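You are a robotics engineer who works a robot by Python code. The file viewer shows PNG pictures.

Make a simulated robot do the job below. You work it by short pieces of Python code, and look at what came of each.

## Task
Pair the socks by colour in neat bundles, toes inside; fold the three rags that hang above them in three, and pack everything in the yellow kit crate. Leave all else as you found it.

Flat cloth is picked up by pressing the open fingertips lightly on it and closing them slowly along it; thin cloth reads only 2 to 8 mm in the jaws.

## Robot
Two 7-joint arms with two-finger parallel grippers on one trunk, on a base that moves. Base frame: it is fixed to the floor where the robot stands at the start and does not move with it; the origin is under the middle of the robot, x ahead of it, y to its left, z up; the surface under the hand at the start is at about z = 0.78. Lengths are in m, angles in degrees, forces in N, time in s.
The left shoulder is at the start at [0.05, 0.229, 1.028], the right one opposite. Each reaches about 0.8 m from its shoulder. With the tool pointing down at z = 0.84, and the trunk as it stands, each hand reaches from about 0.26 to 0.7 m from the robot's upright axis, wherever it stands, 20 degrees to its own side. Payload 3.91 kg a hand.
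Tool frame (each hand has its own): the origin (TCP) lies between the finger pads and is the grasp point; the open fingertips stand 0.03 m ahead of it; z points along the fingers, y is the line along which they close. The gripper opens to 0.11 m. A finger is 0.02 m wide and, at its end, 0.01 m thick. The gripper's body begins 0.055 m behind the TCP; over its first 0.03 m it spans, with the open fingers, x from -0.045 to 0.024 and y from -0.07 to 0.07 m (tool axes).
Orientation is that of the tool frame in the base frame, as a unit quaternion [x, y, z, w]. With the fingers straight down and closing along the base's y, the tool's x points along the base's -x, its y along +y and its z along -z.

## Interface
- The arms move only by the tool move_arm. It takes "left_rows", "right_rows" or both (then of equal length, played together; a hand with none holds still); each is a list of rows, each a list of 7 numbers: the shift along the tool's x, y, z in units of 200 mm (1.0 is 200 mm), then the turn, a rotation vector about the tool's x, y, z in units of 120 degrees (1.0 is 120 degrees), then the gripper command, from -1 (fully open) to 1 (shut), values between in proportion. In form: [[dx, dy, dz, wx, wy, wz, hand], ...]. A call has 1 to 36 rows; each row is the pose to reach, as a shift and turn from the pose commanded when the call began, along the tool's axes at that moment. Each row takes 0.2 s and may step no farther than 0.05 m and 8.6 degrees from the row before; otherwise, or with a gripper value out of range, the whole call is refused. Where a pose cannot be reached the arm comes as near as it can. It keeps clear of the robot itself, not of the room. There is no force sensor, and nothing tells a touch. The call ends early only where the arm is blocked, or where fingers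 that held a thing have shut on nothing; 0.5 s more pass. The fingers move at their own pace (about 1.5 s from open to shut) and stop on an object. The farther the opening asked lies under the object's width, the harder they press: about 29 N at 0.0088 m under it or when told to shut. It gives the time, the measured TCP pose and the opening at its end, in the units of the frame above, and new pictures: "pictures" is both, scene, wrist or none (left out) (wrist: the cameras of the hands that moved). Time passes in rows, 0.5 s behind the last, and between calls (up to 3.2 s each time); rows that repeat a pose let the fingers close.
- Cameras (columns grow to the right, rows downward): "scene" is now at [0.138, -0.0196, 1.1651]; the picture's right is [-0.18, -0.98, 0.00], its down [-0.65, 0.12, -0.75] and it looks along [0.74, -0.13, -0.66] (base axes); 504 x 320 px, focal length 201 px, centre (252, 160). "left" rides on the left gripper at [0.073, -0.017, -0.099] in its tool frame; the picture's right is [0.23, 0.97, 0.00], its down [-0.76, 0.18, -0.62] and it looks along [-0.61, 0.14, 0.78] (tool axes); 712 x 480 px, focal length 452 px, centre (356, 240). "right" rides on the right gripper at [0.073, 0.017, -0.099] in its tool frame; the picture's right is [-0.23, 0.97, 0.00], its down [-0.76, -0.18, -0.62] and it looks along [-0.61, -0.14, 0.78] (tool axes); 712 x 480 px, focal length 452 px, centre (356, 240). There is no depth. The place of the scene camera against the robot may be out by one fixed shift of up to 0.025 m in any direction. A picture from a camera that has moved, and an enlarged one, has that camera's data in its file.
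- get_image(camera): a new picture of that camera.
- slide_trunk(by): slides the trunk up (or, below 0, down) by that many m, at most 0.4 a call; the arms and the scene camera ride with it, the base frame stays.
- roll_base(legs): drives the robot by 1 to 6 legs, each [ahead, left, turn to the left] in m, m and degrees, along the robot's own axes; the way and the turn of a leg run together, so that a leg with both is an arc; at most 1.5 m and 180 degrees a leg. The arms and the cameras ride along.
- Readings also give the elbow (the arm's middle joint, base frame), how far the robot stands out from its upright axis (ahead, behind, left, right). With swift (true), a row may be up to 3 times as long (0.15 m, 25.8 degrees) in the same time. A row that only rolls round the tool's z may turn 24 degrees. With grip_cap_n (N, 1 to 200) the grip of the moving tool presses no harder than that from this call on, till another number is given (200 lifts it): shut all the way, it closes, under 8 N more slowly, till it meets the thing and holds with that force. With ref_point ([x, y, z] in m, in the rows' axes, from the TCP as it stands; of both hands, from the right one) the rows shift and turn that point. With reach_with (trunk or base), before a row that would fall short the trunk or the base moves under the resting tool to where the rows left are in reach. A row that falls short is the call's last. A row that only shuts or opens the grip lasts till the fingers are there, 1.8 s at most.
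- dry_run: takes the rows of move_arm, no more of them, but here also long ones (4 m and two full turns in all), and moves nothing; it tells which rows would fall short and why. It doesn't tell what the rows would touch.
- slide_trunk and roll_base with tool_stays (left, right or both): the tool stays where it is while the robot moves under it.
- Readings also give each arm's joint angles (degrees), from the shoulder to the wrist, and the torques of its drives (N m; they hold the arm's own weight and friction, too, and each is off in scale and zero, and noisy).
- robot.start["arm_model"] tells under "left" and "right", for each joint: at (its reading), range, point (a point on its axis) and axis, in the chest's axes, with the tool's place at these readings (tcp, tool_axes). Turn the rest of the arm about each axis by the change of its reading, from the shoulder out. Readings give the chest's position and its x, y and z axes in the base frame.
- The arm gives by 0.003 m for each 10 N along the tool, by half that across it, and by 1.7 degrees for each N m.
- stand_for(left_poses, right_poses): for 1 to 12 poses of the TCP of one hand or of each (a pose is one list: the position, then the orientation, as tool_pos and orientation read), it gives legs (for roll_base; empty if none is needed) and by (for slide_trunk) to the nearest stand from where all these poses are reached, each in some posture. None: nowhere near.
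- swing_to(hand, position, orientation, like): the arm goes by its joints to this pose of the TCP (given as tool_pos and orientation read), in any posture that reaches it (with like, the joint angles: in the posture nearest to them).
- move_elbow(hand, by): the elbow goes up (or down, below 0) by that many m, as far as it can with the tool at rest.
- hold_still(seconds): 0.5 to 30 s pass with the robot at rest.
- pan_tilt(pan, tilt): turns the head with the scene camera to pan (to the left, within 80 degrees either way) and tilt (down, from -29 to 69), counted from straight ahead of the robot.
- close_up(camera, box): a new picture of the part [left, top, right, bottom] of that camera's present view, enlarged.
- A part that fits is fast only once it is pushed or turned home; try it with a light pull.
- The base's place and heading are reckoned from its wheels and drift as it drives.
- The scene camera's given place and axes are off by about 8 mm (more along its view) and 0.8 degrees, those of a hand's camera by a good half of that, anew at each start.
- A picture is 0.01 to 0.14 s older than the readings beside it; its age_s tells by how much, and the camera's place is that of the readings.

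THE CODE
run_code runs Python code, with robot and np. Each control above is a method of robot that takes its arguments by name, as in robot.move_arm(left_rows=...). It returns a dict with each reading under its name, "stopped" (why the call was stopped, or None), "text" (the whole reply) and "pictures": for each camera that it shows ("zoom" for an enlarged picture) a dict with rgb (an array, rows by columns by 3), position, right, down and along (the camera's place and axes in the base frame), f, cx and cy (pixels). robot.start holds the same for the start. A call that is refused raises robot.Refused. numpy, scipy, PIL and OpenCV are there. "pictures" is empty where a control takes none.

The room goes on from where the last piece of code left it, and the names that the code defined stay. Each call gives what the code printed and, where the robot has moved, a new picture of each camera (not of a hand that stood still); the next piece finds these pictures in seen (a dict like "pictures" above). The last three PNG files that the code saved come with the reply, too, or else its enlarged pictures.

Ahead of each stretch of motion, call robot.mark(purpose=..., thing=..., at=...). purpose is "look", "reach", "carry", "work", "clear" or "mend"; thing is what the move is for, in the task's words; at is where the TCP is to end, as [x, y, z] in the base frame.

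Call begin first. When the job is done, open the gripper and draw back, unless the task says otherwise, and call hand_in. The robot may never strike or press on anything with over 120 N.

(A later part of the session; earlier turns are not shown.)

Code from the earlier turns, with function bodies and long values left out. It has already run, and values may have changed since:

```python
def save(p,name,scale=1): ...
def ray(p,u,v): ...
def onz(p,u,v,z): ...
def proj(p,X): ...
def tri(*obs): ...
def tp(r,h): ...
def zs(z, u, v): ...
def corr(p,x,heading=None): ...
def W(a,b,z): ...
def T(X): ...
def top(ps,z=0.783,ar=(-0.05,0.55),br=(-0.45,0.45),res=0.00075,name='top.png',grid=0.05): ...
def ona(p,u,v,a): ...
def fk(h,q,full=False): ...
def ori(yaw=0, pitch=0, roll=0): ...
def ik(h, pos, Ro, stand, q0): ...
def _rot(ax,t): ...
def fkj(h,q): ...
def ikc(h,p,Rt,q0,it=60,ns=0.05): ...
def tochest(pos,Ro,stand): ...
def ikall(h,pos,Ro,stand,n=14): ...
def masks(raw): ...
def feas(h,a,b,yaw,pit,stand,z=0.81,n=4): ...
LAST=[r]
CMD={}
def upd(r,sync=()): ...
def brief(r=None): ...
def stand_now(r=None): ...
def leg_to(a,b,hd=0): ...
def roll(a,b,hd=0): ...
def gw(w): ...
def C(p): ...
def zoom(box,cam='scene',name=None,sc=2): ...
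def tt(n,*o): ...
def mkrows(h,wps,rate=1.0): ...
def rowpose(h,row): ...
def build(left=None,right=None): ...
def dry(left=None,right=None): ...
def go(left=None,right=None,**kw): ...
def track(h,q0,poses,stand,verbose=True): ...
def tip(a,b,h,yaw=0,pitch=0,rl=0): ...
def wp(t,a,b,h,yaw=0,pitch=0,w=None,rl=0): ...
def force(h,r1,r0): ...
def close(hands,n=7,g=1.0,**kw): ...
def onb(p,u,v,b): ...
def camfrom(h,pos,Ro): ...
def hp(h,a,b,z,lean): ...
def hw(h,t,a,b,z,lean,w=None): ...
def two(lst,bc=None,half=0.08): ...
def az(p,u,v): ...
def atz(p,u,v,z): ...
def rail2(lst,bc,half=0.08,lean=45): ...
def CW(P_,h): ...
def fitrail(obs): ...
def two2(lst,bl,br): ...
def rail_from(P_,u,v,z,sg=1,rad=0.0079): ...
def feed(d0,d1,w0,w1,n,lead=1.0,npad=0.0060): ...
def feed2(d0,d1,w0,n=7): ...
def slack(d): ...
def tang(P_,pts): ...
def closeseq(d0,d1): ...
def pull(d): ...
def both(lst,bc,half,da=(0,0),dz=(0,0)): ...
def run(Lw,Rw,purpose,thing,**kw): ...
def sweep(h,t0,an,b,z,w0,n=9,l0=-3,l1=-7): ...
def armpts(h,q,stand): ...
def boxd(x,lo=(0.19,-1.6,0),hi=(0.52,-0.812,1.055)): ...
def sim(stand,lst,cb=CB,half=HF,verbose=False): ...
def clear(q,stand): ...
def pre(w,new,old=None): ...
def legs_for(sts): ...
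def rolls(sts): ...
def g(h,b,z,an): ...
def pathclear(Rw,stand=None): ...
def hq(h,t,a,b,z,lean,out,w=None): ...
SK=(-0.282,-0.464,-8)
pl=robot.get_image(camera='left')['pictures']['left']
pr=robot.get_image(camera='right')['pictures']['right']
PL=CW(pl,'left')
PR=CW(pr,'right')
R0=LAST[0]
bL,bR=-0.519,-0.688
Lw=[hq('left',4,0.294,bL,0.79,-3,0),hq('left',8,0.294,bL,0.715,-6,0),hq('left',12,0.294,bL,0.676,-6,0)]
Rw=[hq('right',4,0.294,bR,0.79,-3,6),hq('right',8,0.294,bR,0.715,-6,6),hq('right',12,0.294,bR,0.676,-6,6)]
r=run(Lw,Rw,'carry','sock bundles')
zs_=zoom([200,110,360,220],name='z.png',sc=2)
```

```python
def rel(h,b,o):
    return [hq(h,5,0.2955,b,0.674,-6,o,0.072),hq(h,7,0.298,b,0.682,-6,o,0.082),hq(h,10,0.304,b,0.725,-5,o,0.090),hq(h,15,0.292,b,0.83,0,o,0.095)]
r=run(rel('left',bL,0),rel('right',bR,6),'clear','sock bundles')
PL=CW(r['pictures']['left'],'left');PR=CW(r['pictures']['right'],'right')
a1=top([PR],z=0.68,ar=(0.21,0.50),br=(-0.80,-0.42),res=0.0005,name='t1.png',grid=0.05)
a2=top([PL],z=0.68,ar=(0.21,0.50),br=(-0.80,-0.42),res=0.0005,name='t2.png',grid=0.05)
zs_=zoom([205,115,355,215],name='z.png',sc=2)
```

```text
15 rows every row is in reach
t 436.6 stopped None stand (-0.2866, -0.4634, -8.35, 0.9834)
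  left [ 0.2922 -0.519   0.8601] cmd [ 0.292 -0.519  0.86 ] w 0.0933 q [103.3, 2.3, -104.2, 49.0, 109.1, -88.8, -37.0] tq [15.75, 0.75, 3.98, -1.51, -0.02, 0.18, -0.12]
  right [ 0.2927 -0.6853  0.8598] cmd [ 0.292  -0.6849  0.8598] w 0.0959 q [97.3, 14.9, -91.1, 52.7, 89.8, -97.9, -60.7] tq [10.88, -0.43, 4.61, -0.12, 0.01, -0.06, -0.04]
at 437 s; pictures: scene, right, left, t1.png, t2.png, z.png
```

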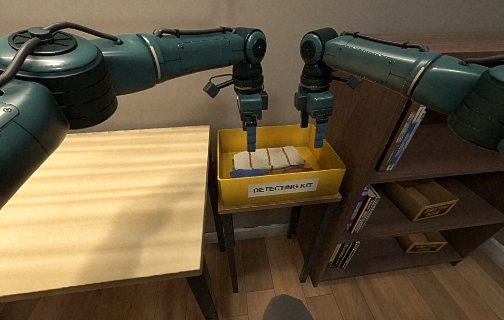

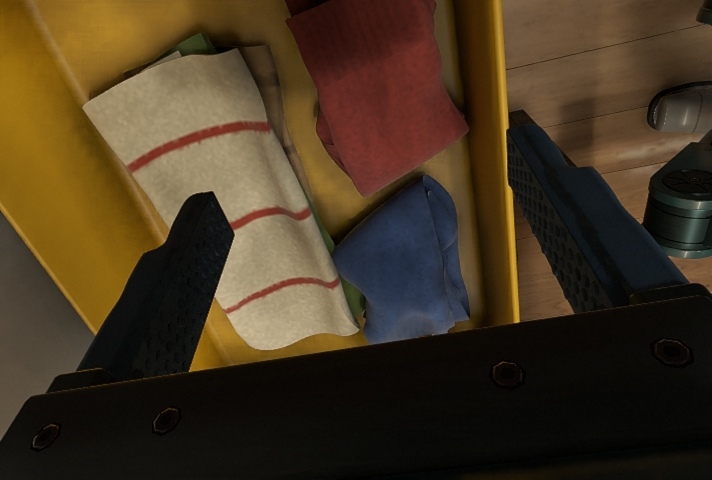

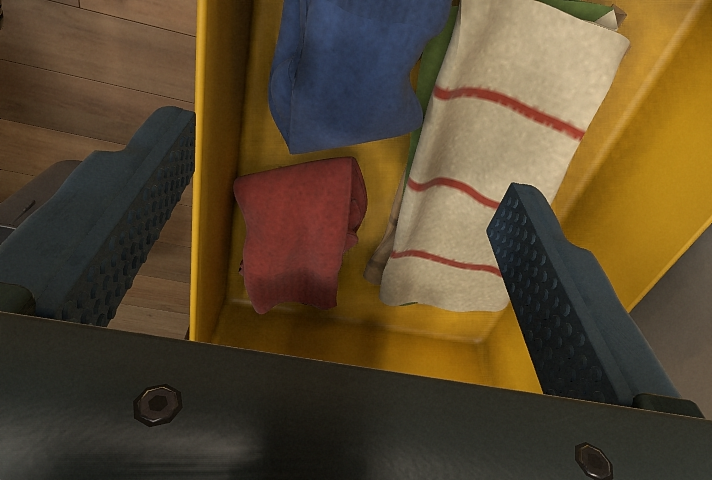

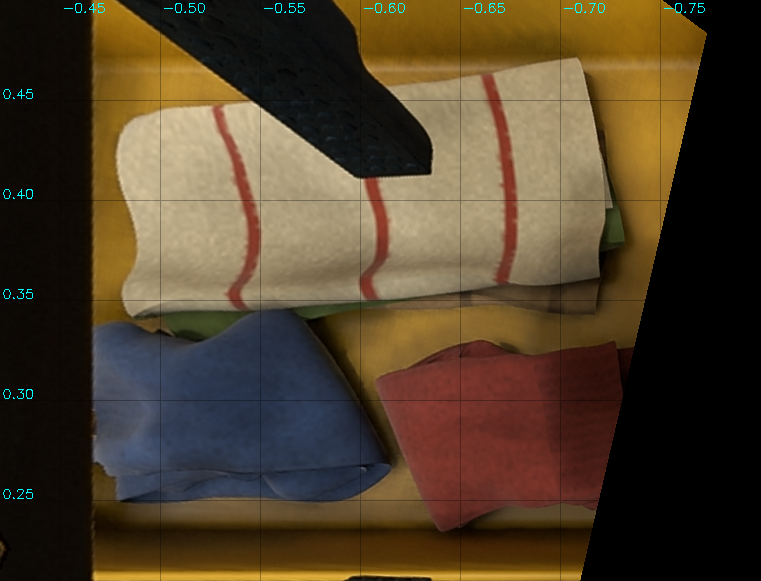

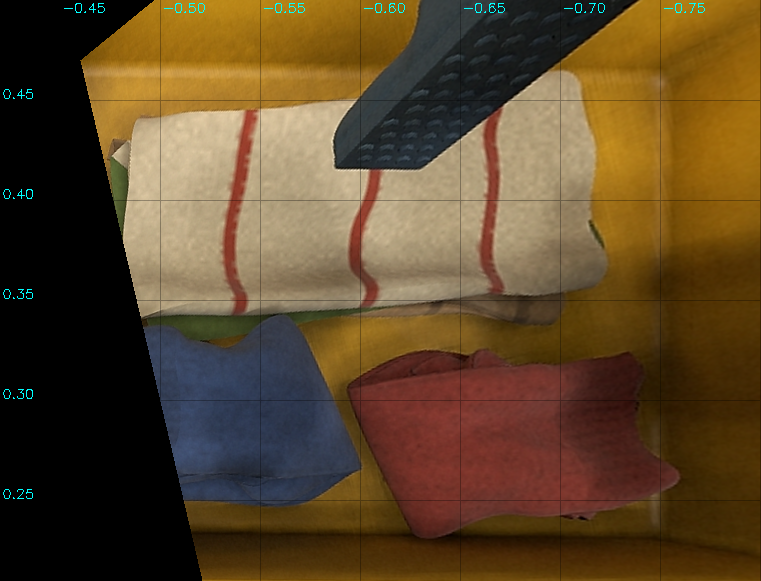

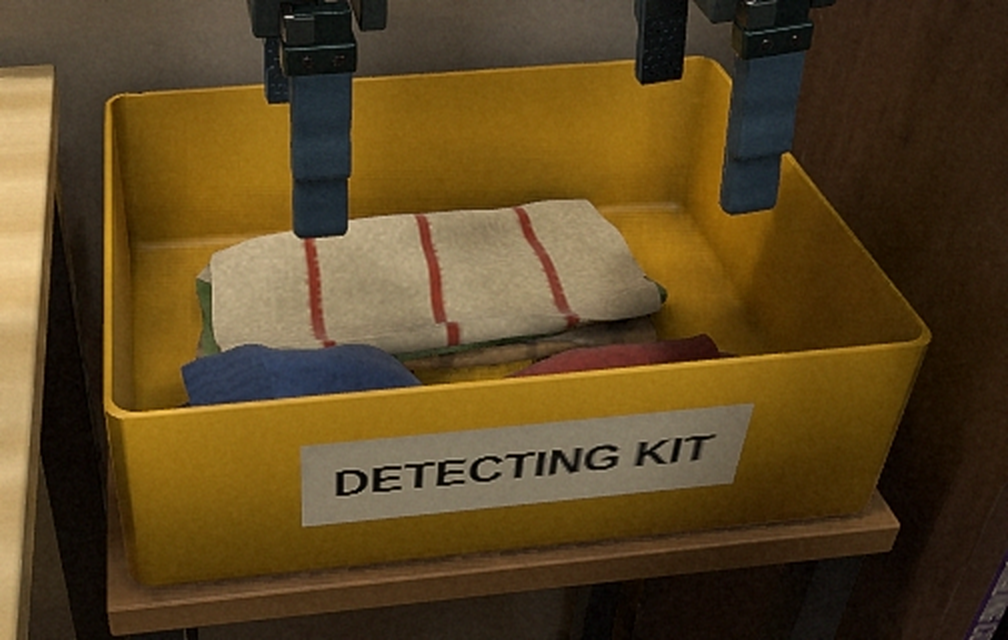

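```python
za=zoom([310,160,490,350],'right','za.png',1);zb=zoom([220,140,390,330],'left','zb.png',1);zb2=zoom([250,0,470,170],'left','zb2.png',1)
```

```text
at 437 s; pictures: za.png, zb.png, zb2.png
```

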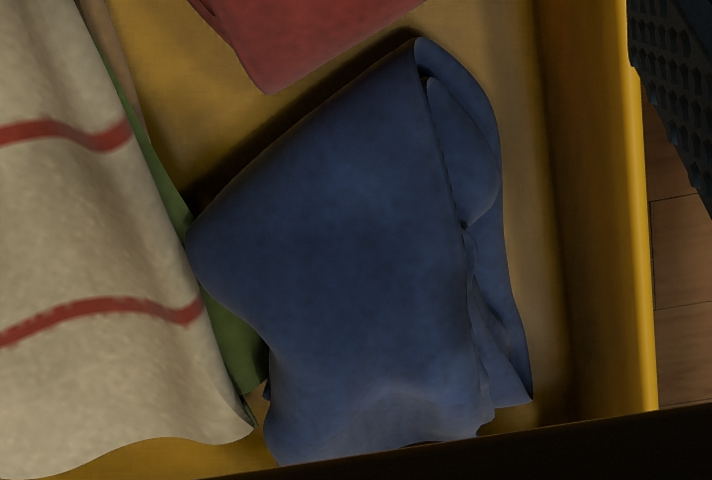

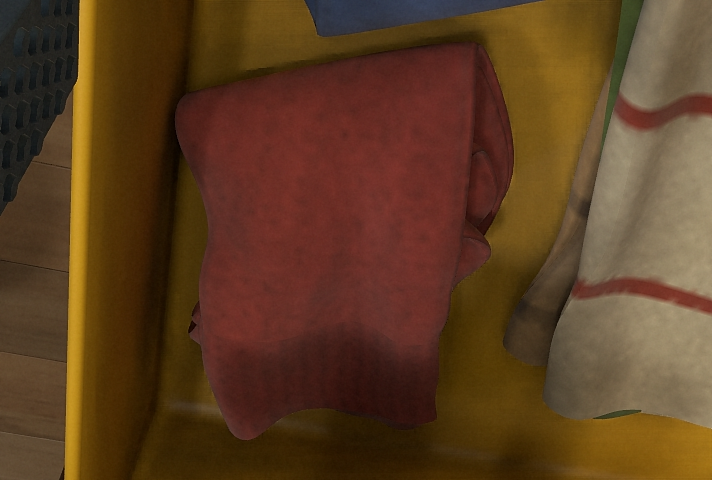

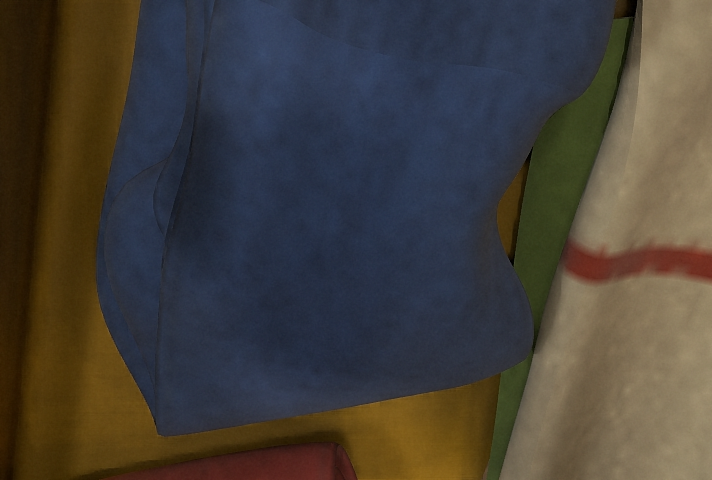

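```python
za=zoom([70,20,290,170],'right','za.png',1);zb=zoom([440,0,650,110],'left','zb.png',1)
Lw=[hq('left',8,0.10,-0.44,0.90,5,0,0.11)];Rw=[hq('right',8,0.07,-0.66,0.90,5,0,0.11)]
print(pathclear(Rw))
r=run(Lw,Rw,'clear','yellow kit crate')
zs_=zoom([205,115,355,215],name='z.png',sc=2)
```

```text
([0.077, 0.083, 0.094, 0.11, 0.129, 0.149, 0.172, 0.195], np.float64(0.009242898517546524), array([113.,  44., -90., 118., 108., -94., -24.]))
8 rows every row is in reach
t 438.6 stopped None stand (-0.2866, -0.4634, -8.35, 0.9819)
  left [ 0.097  -0.4404  0.9301] cmd [ 0.0974 -0.44    0.9299] w 0.11 q [122.5, 29.3, -99.4, 112.5, 113.6, -86.1, -1.4] tq [11.06, 0.47, 4.92, -2.13, -0.22, 0.34, -0.09]
  right [ 0.0674 -0.6606  0.9298] cmd [ 0.0674 -0.66    0.9299] w 0.1079 q [105.3, 44.1, -80.1, 118.2, 105.0, -100.7, -21.6] tq [7.09, -1.48, 4.88, -1.7, 0.07, -0.08, -0.06]
at 439 s; pictures: scene, right, left, za.png, zb.png, z.png
```

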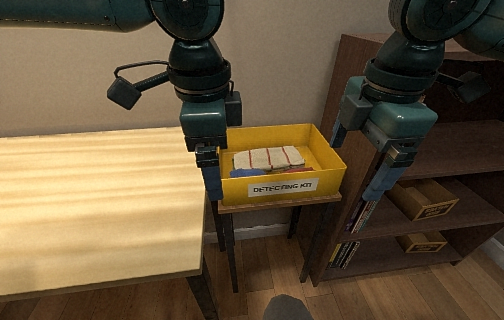

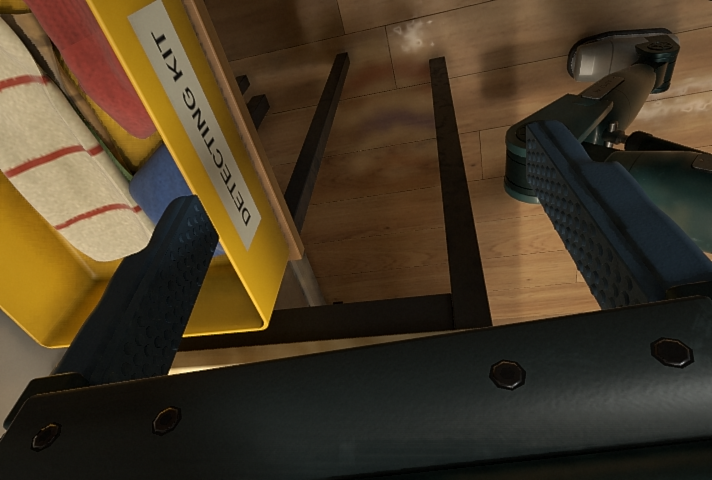

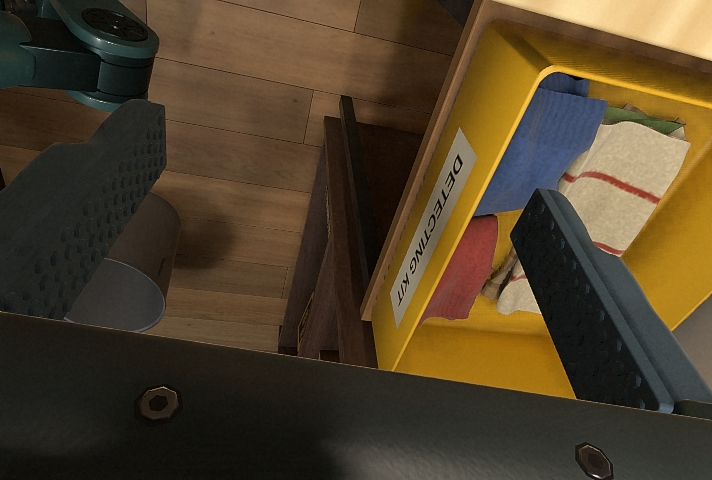

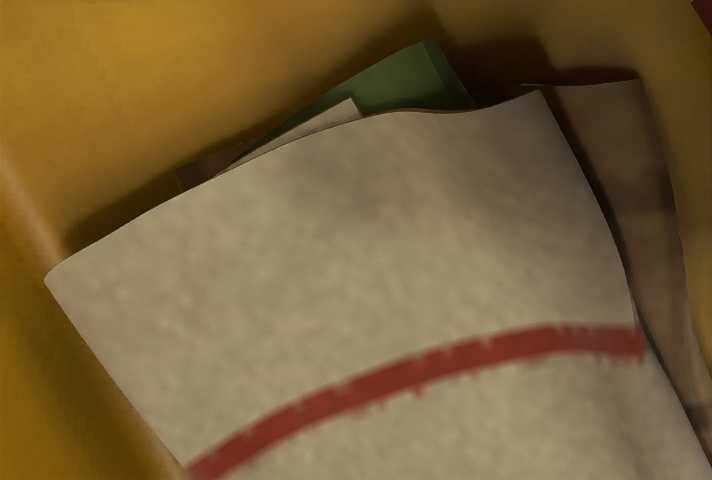

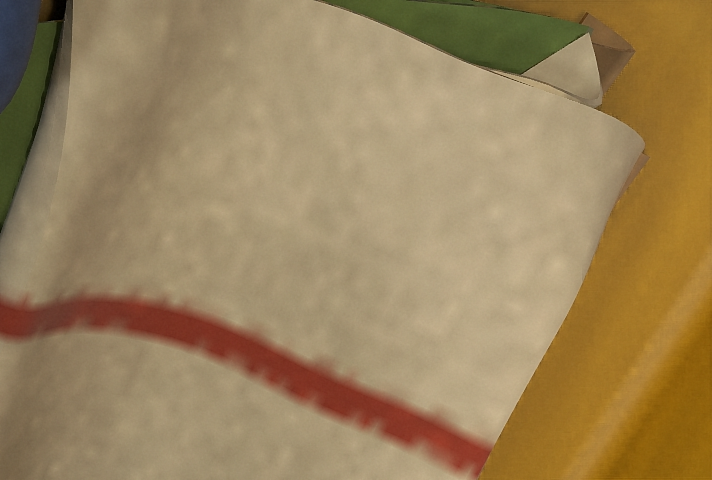

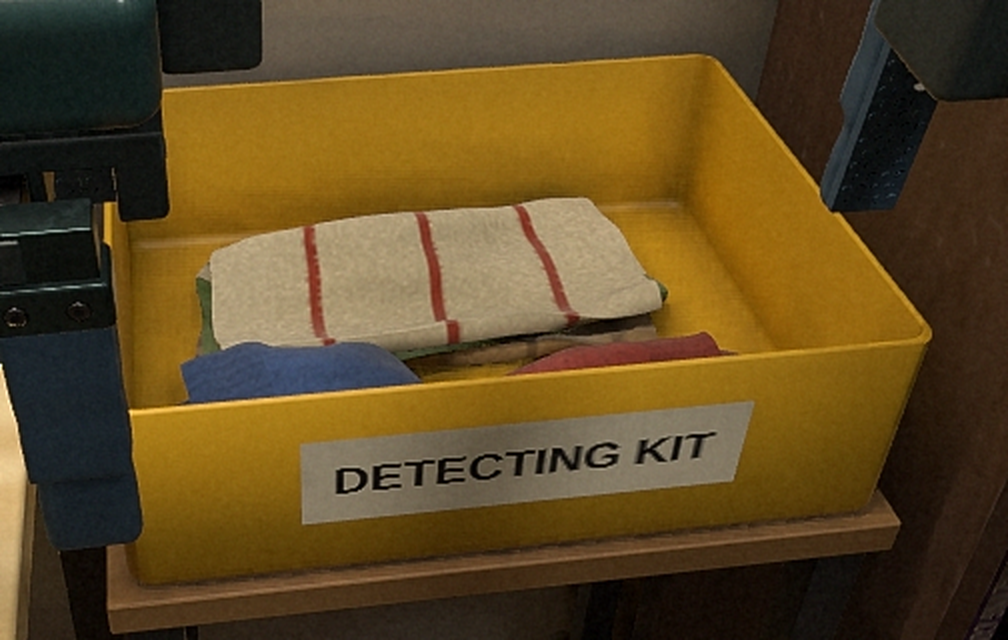

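Request:
hand_in()

```text
Handed in.
```

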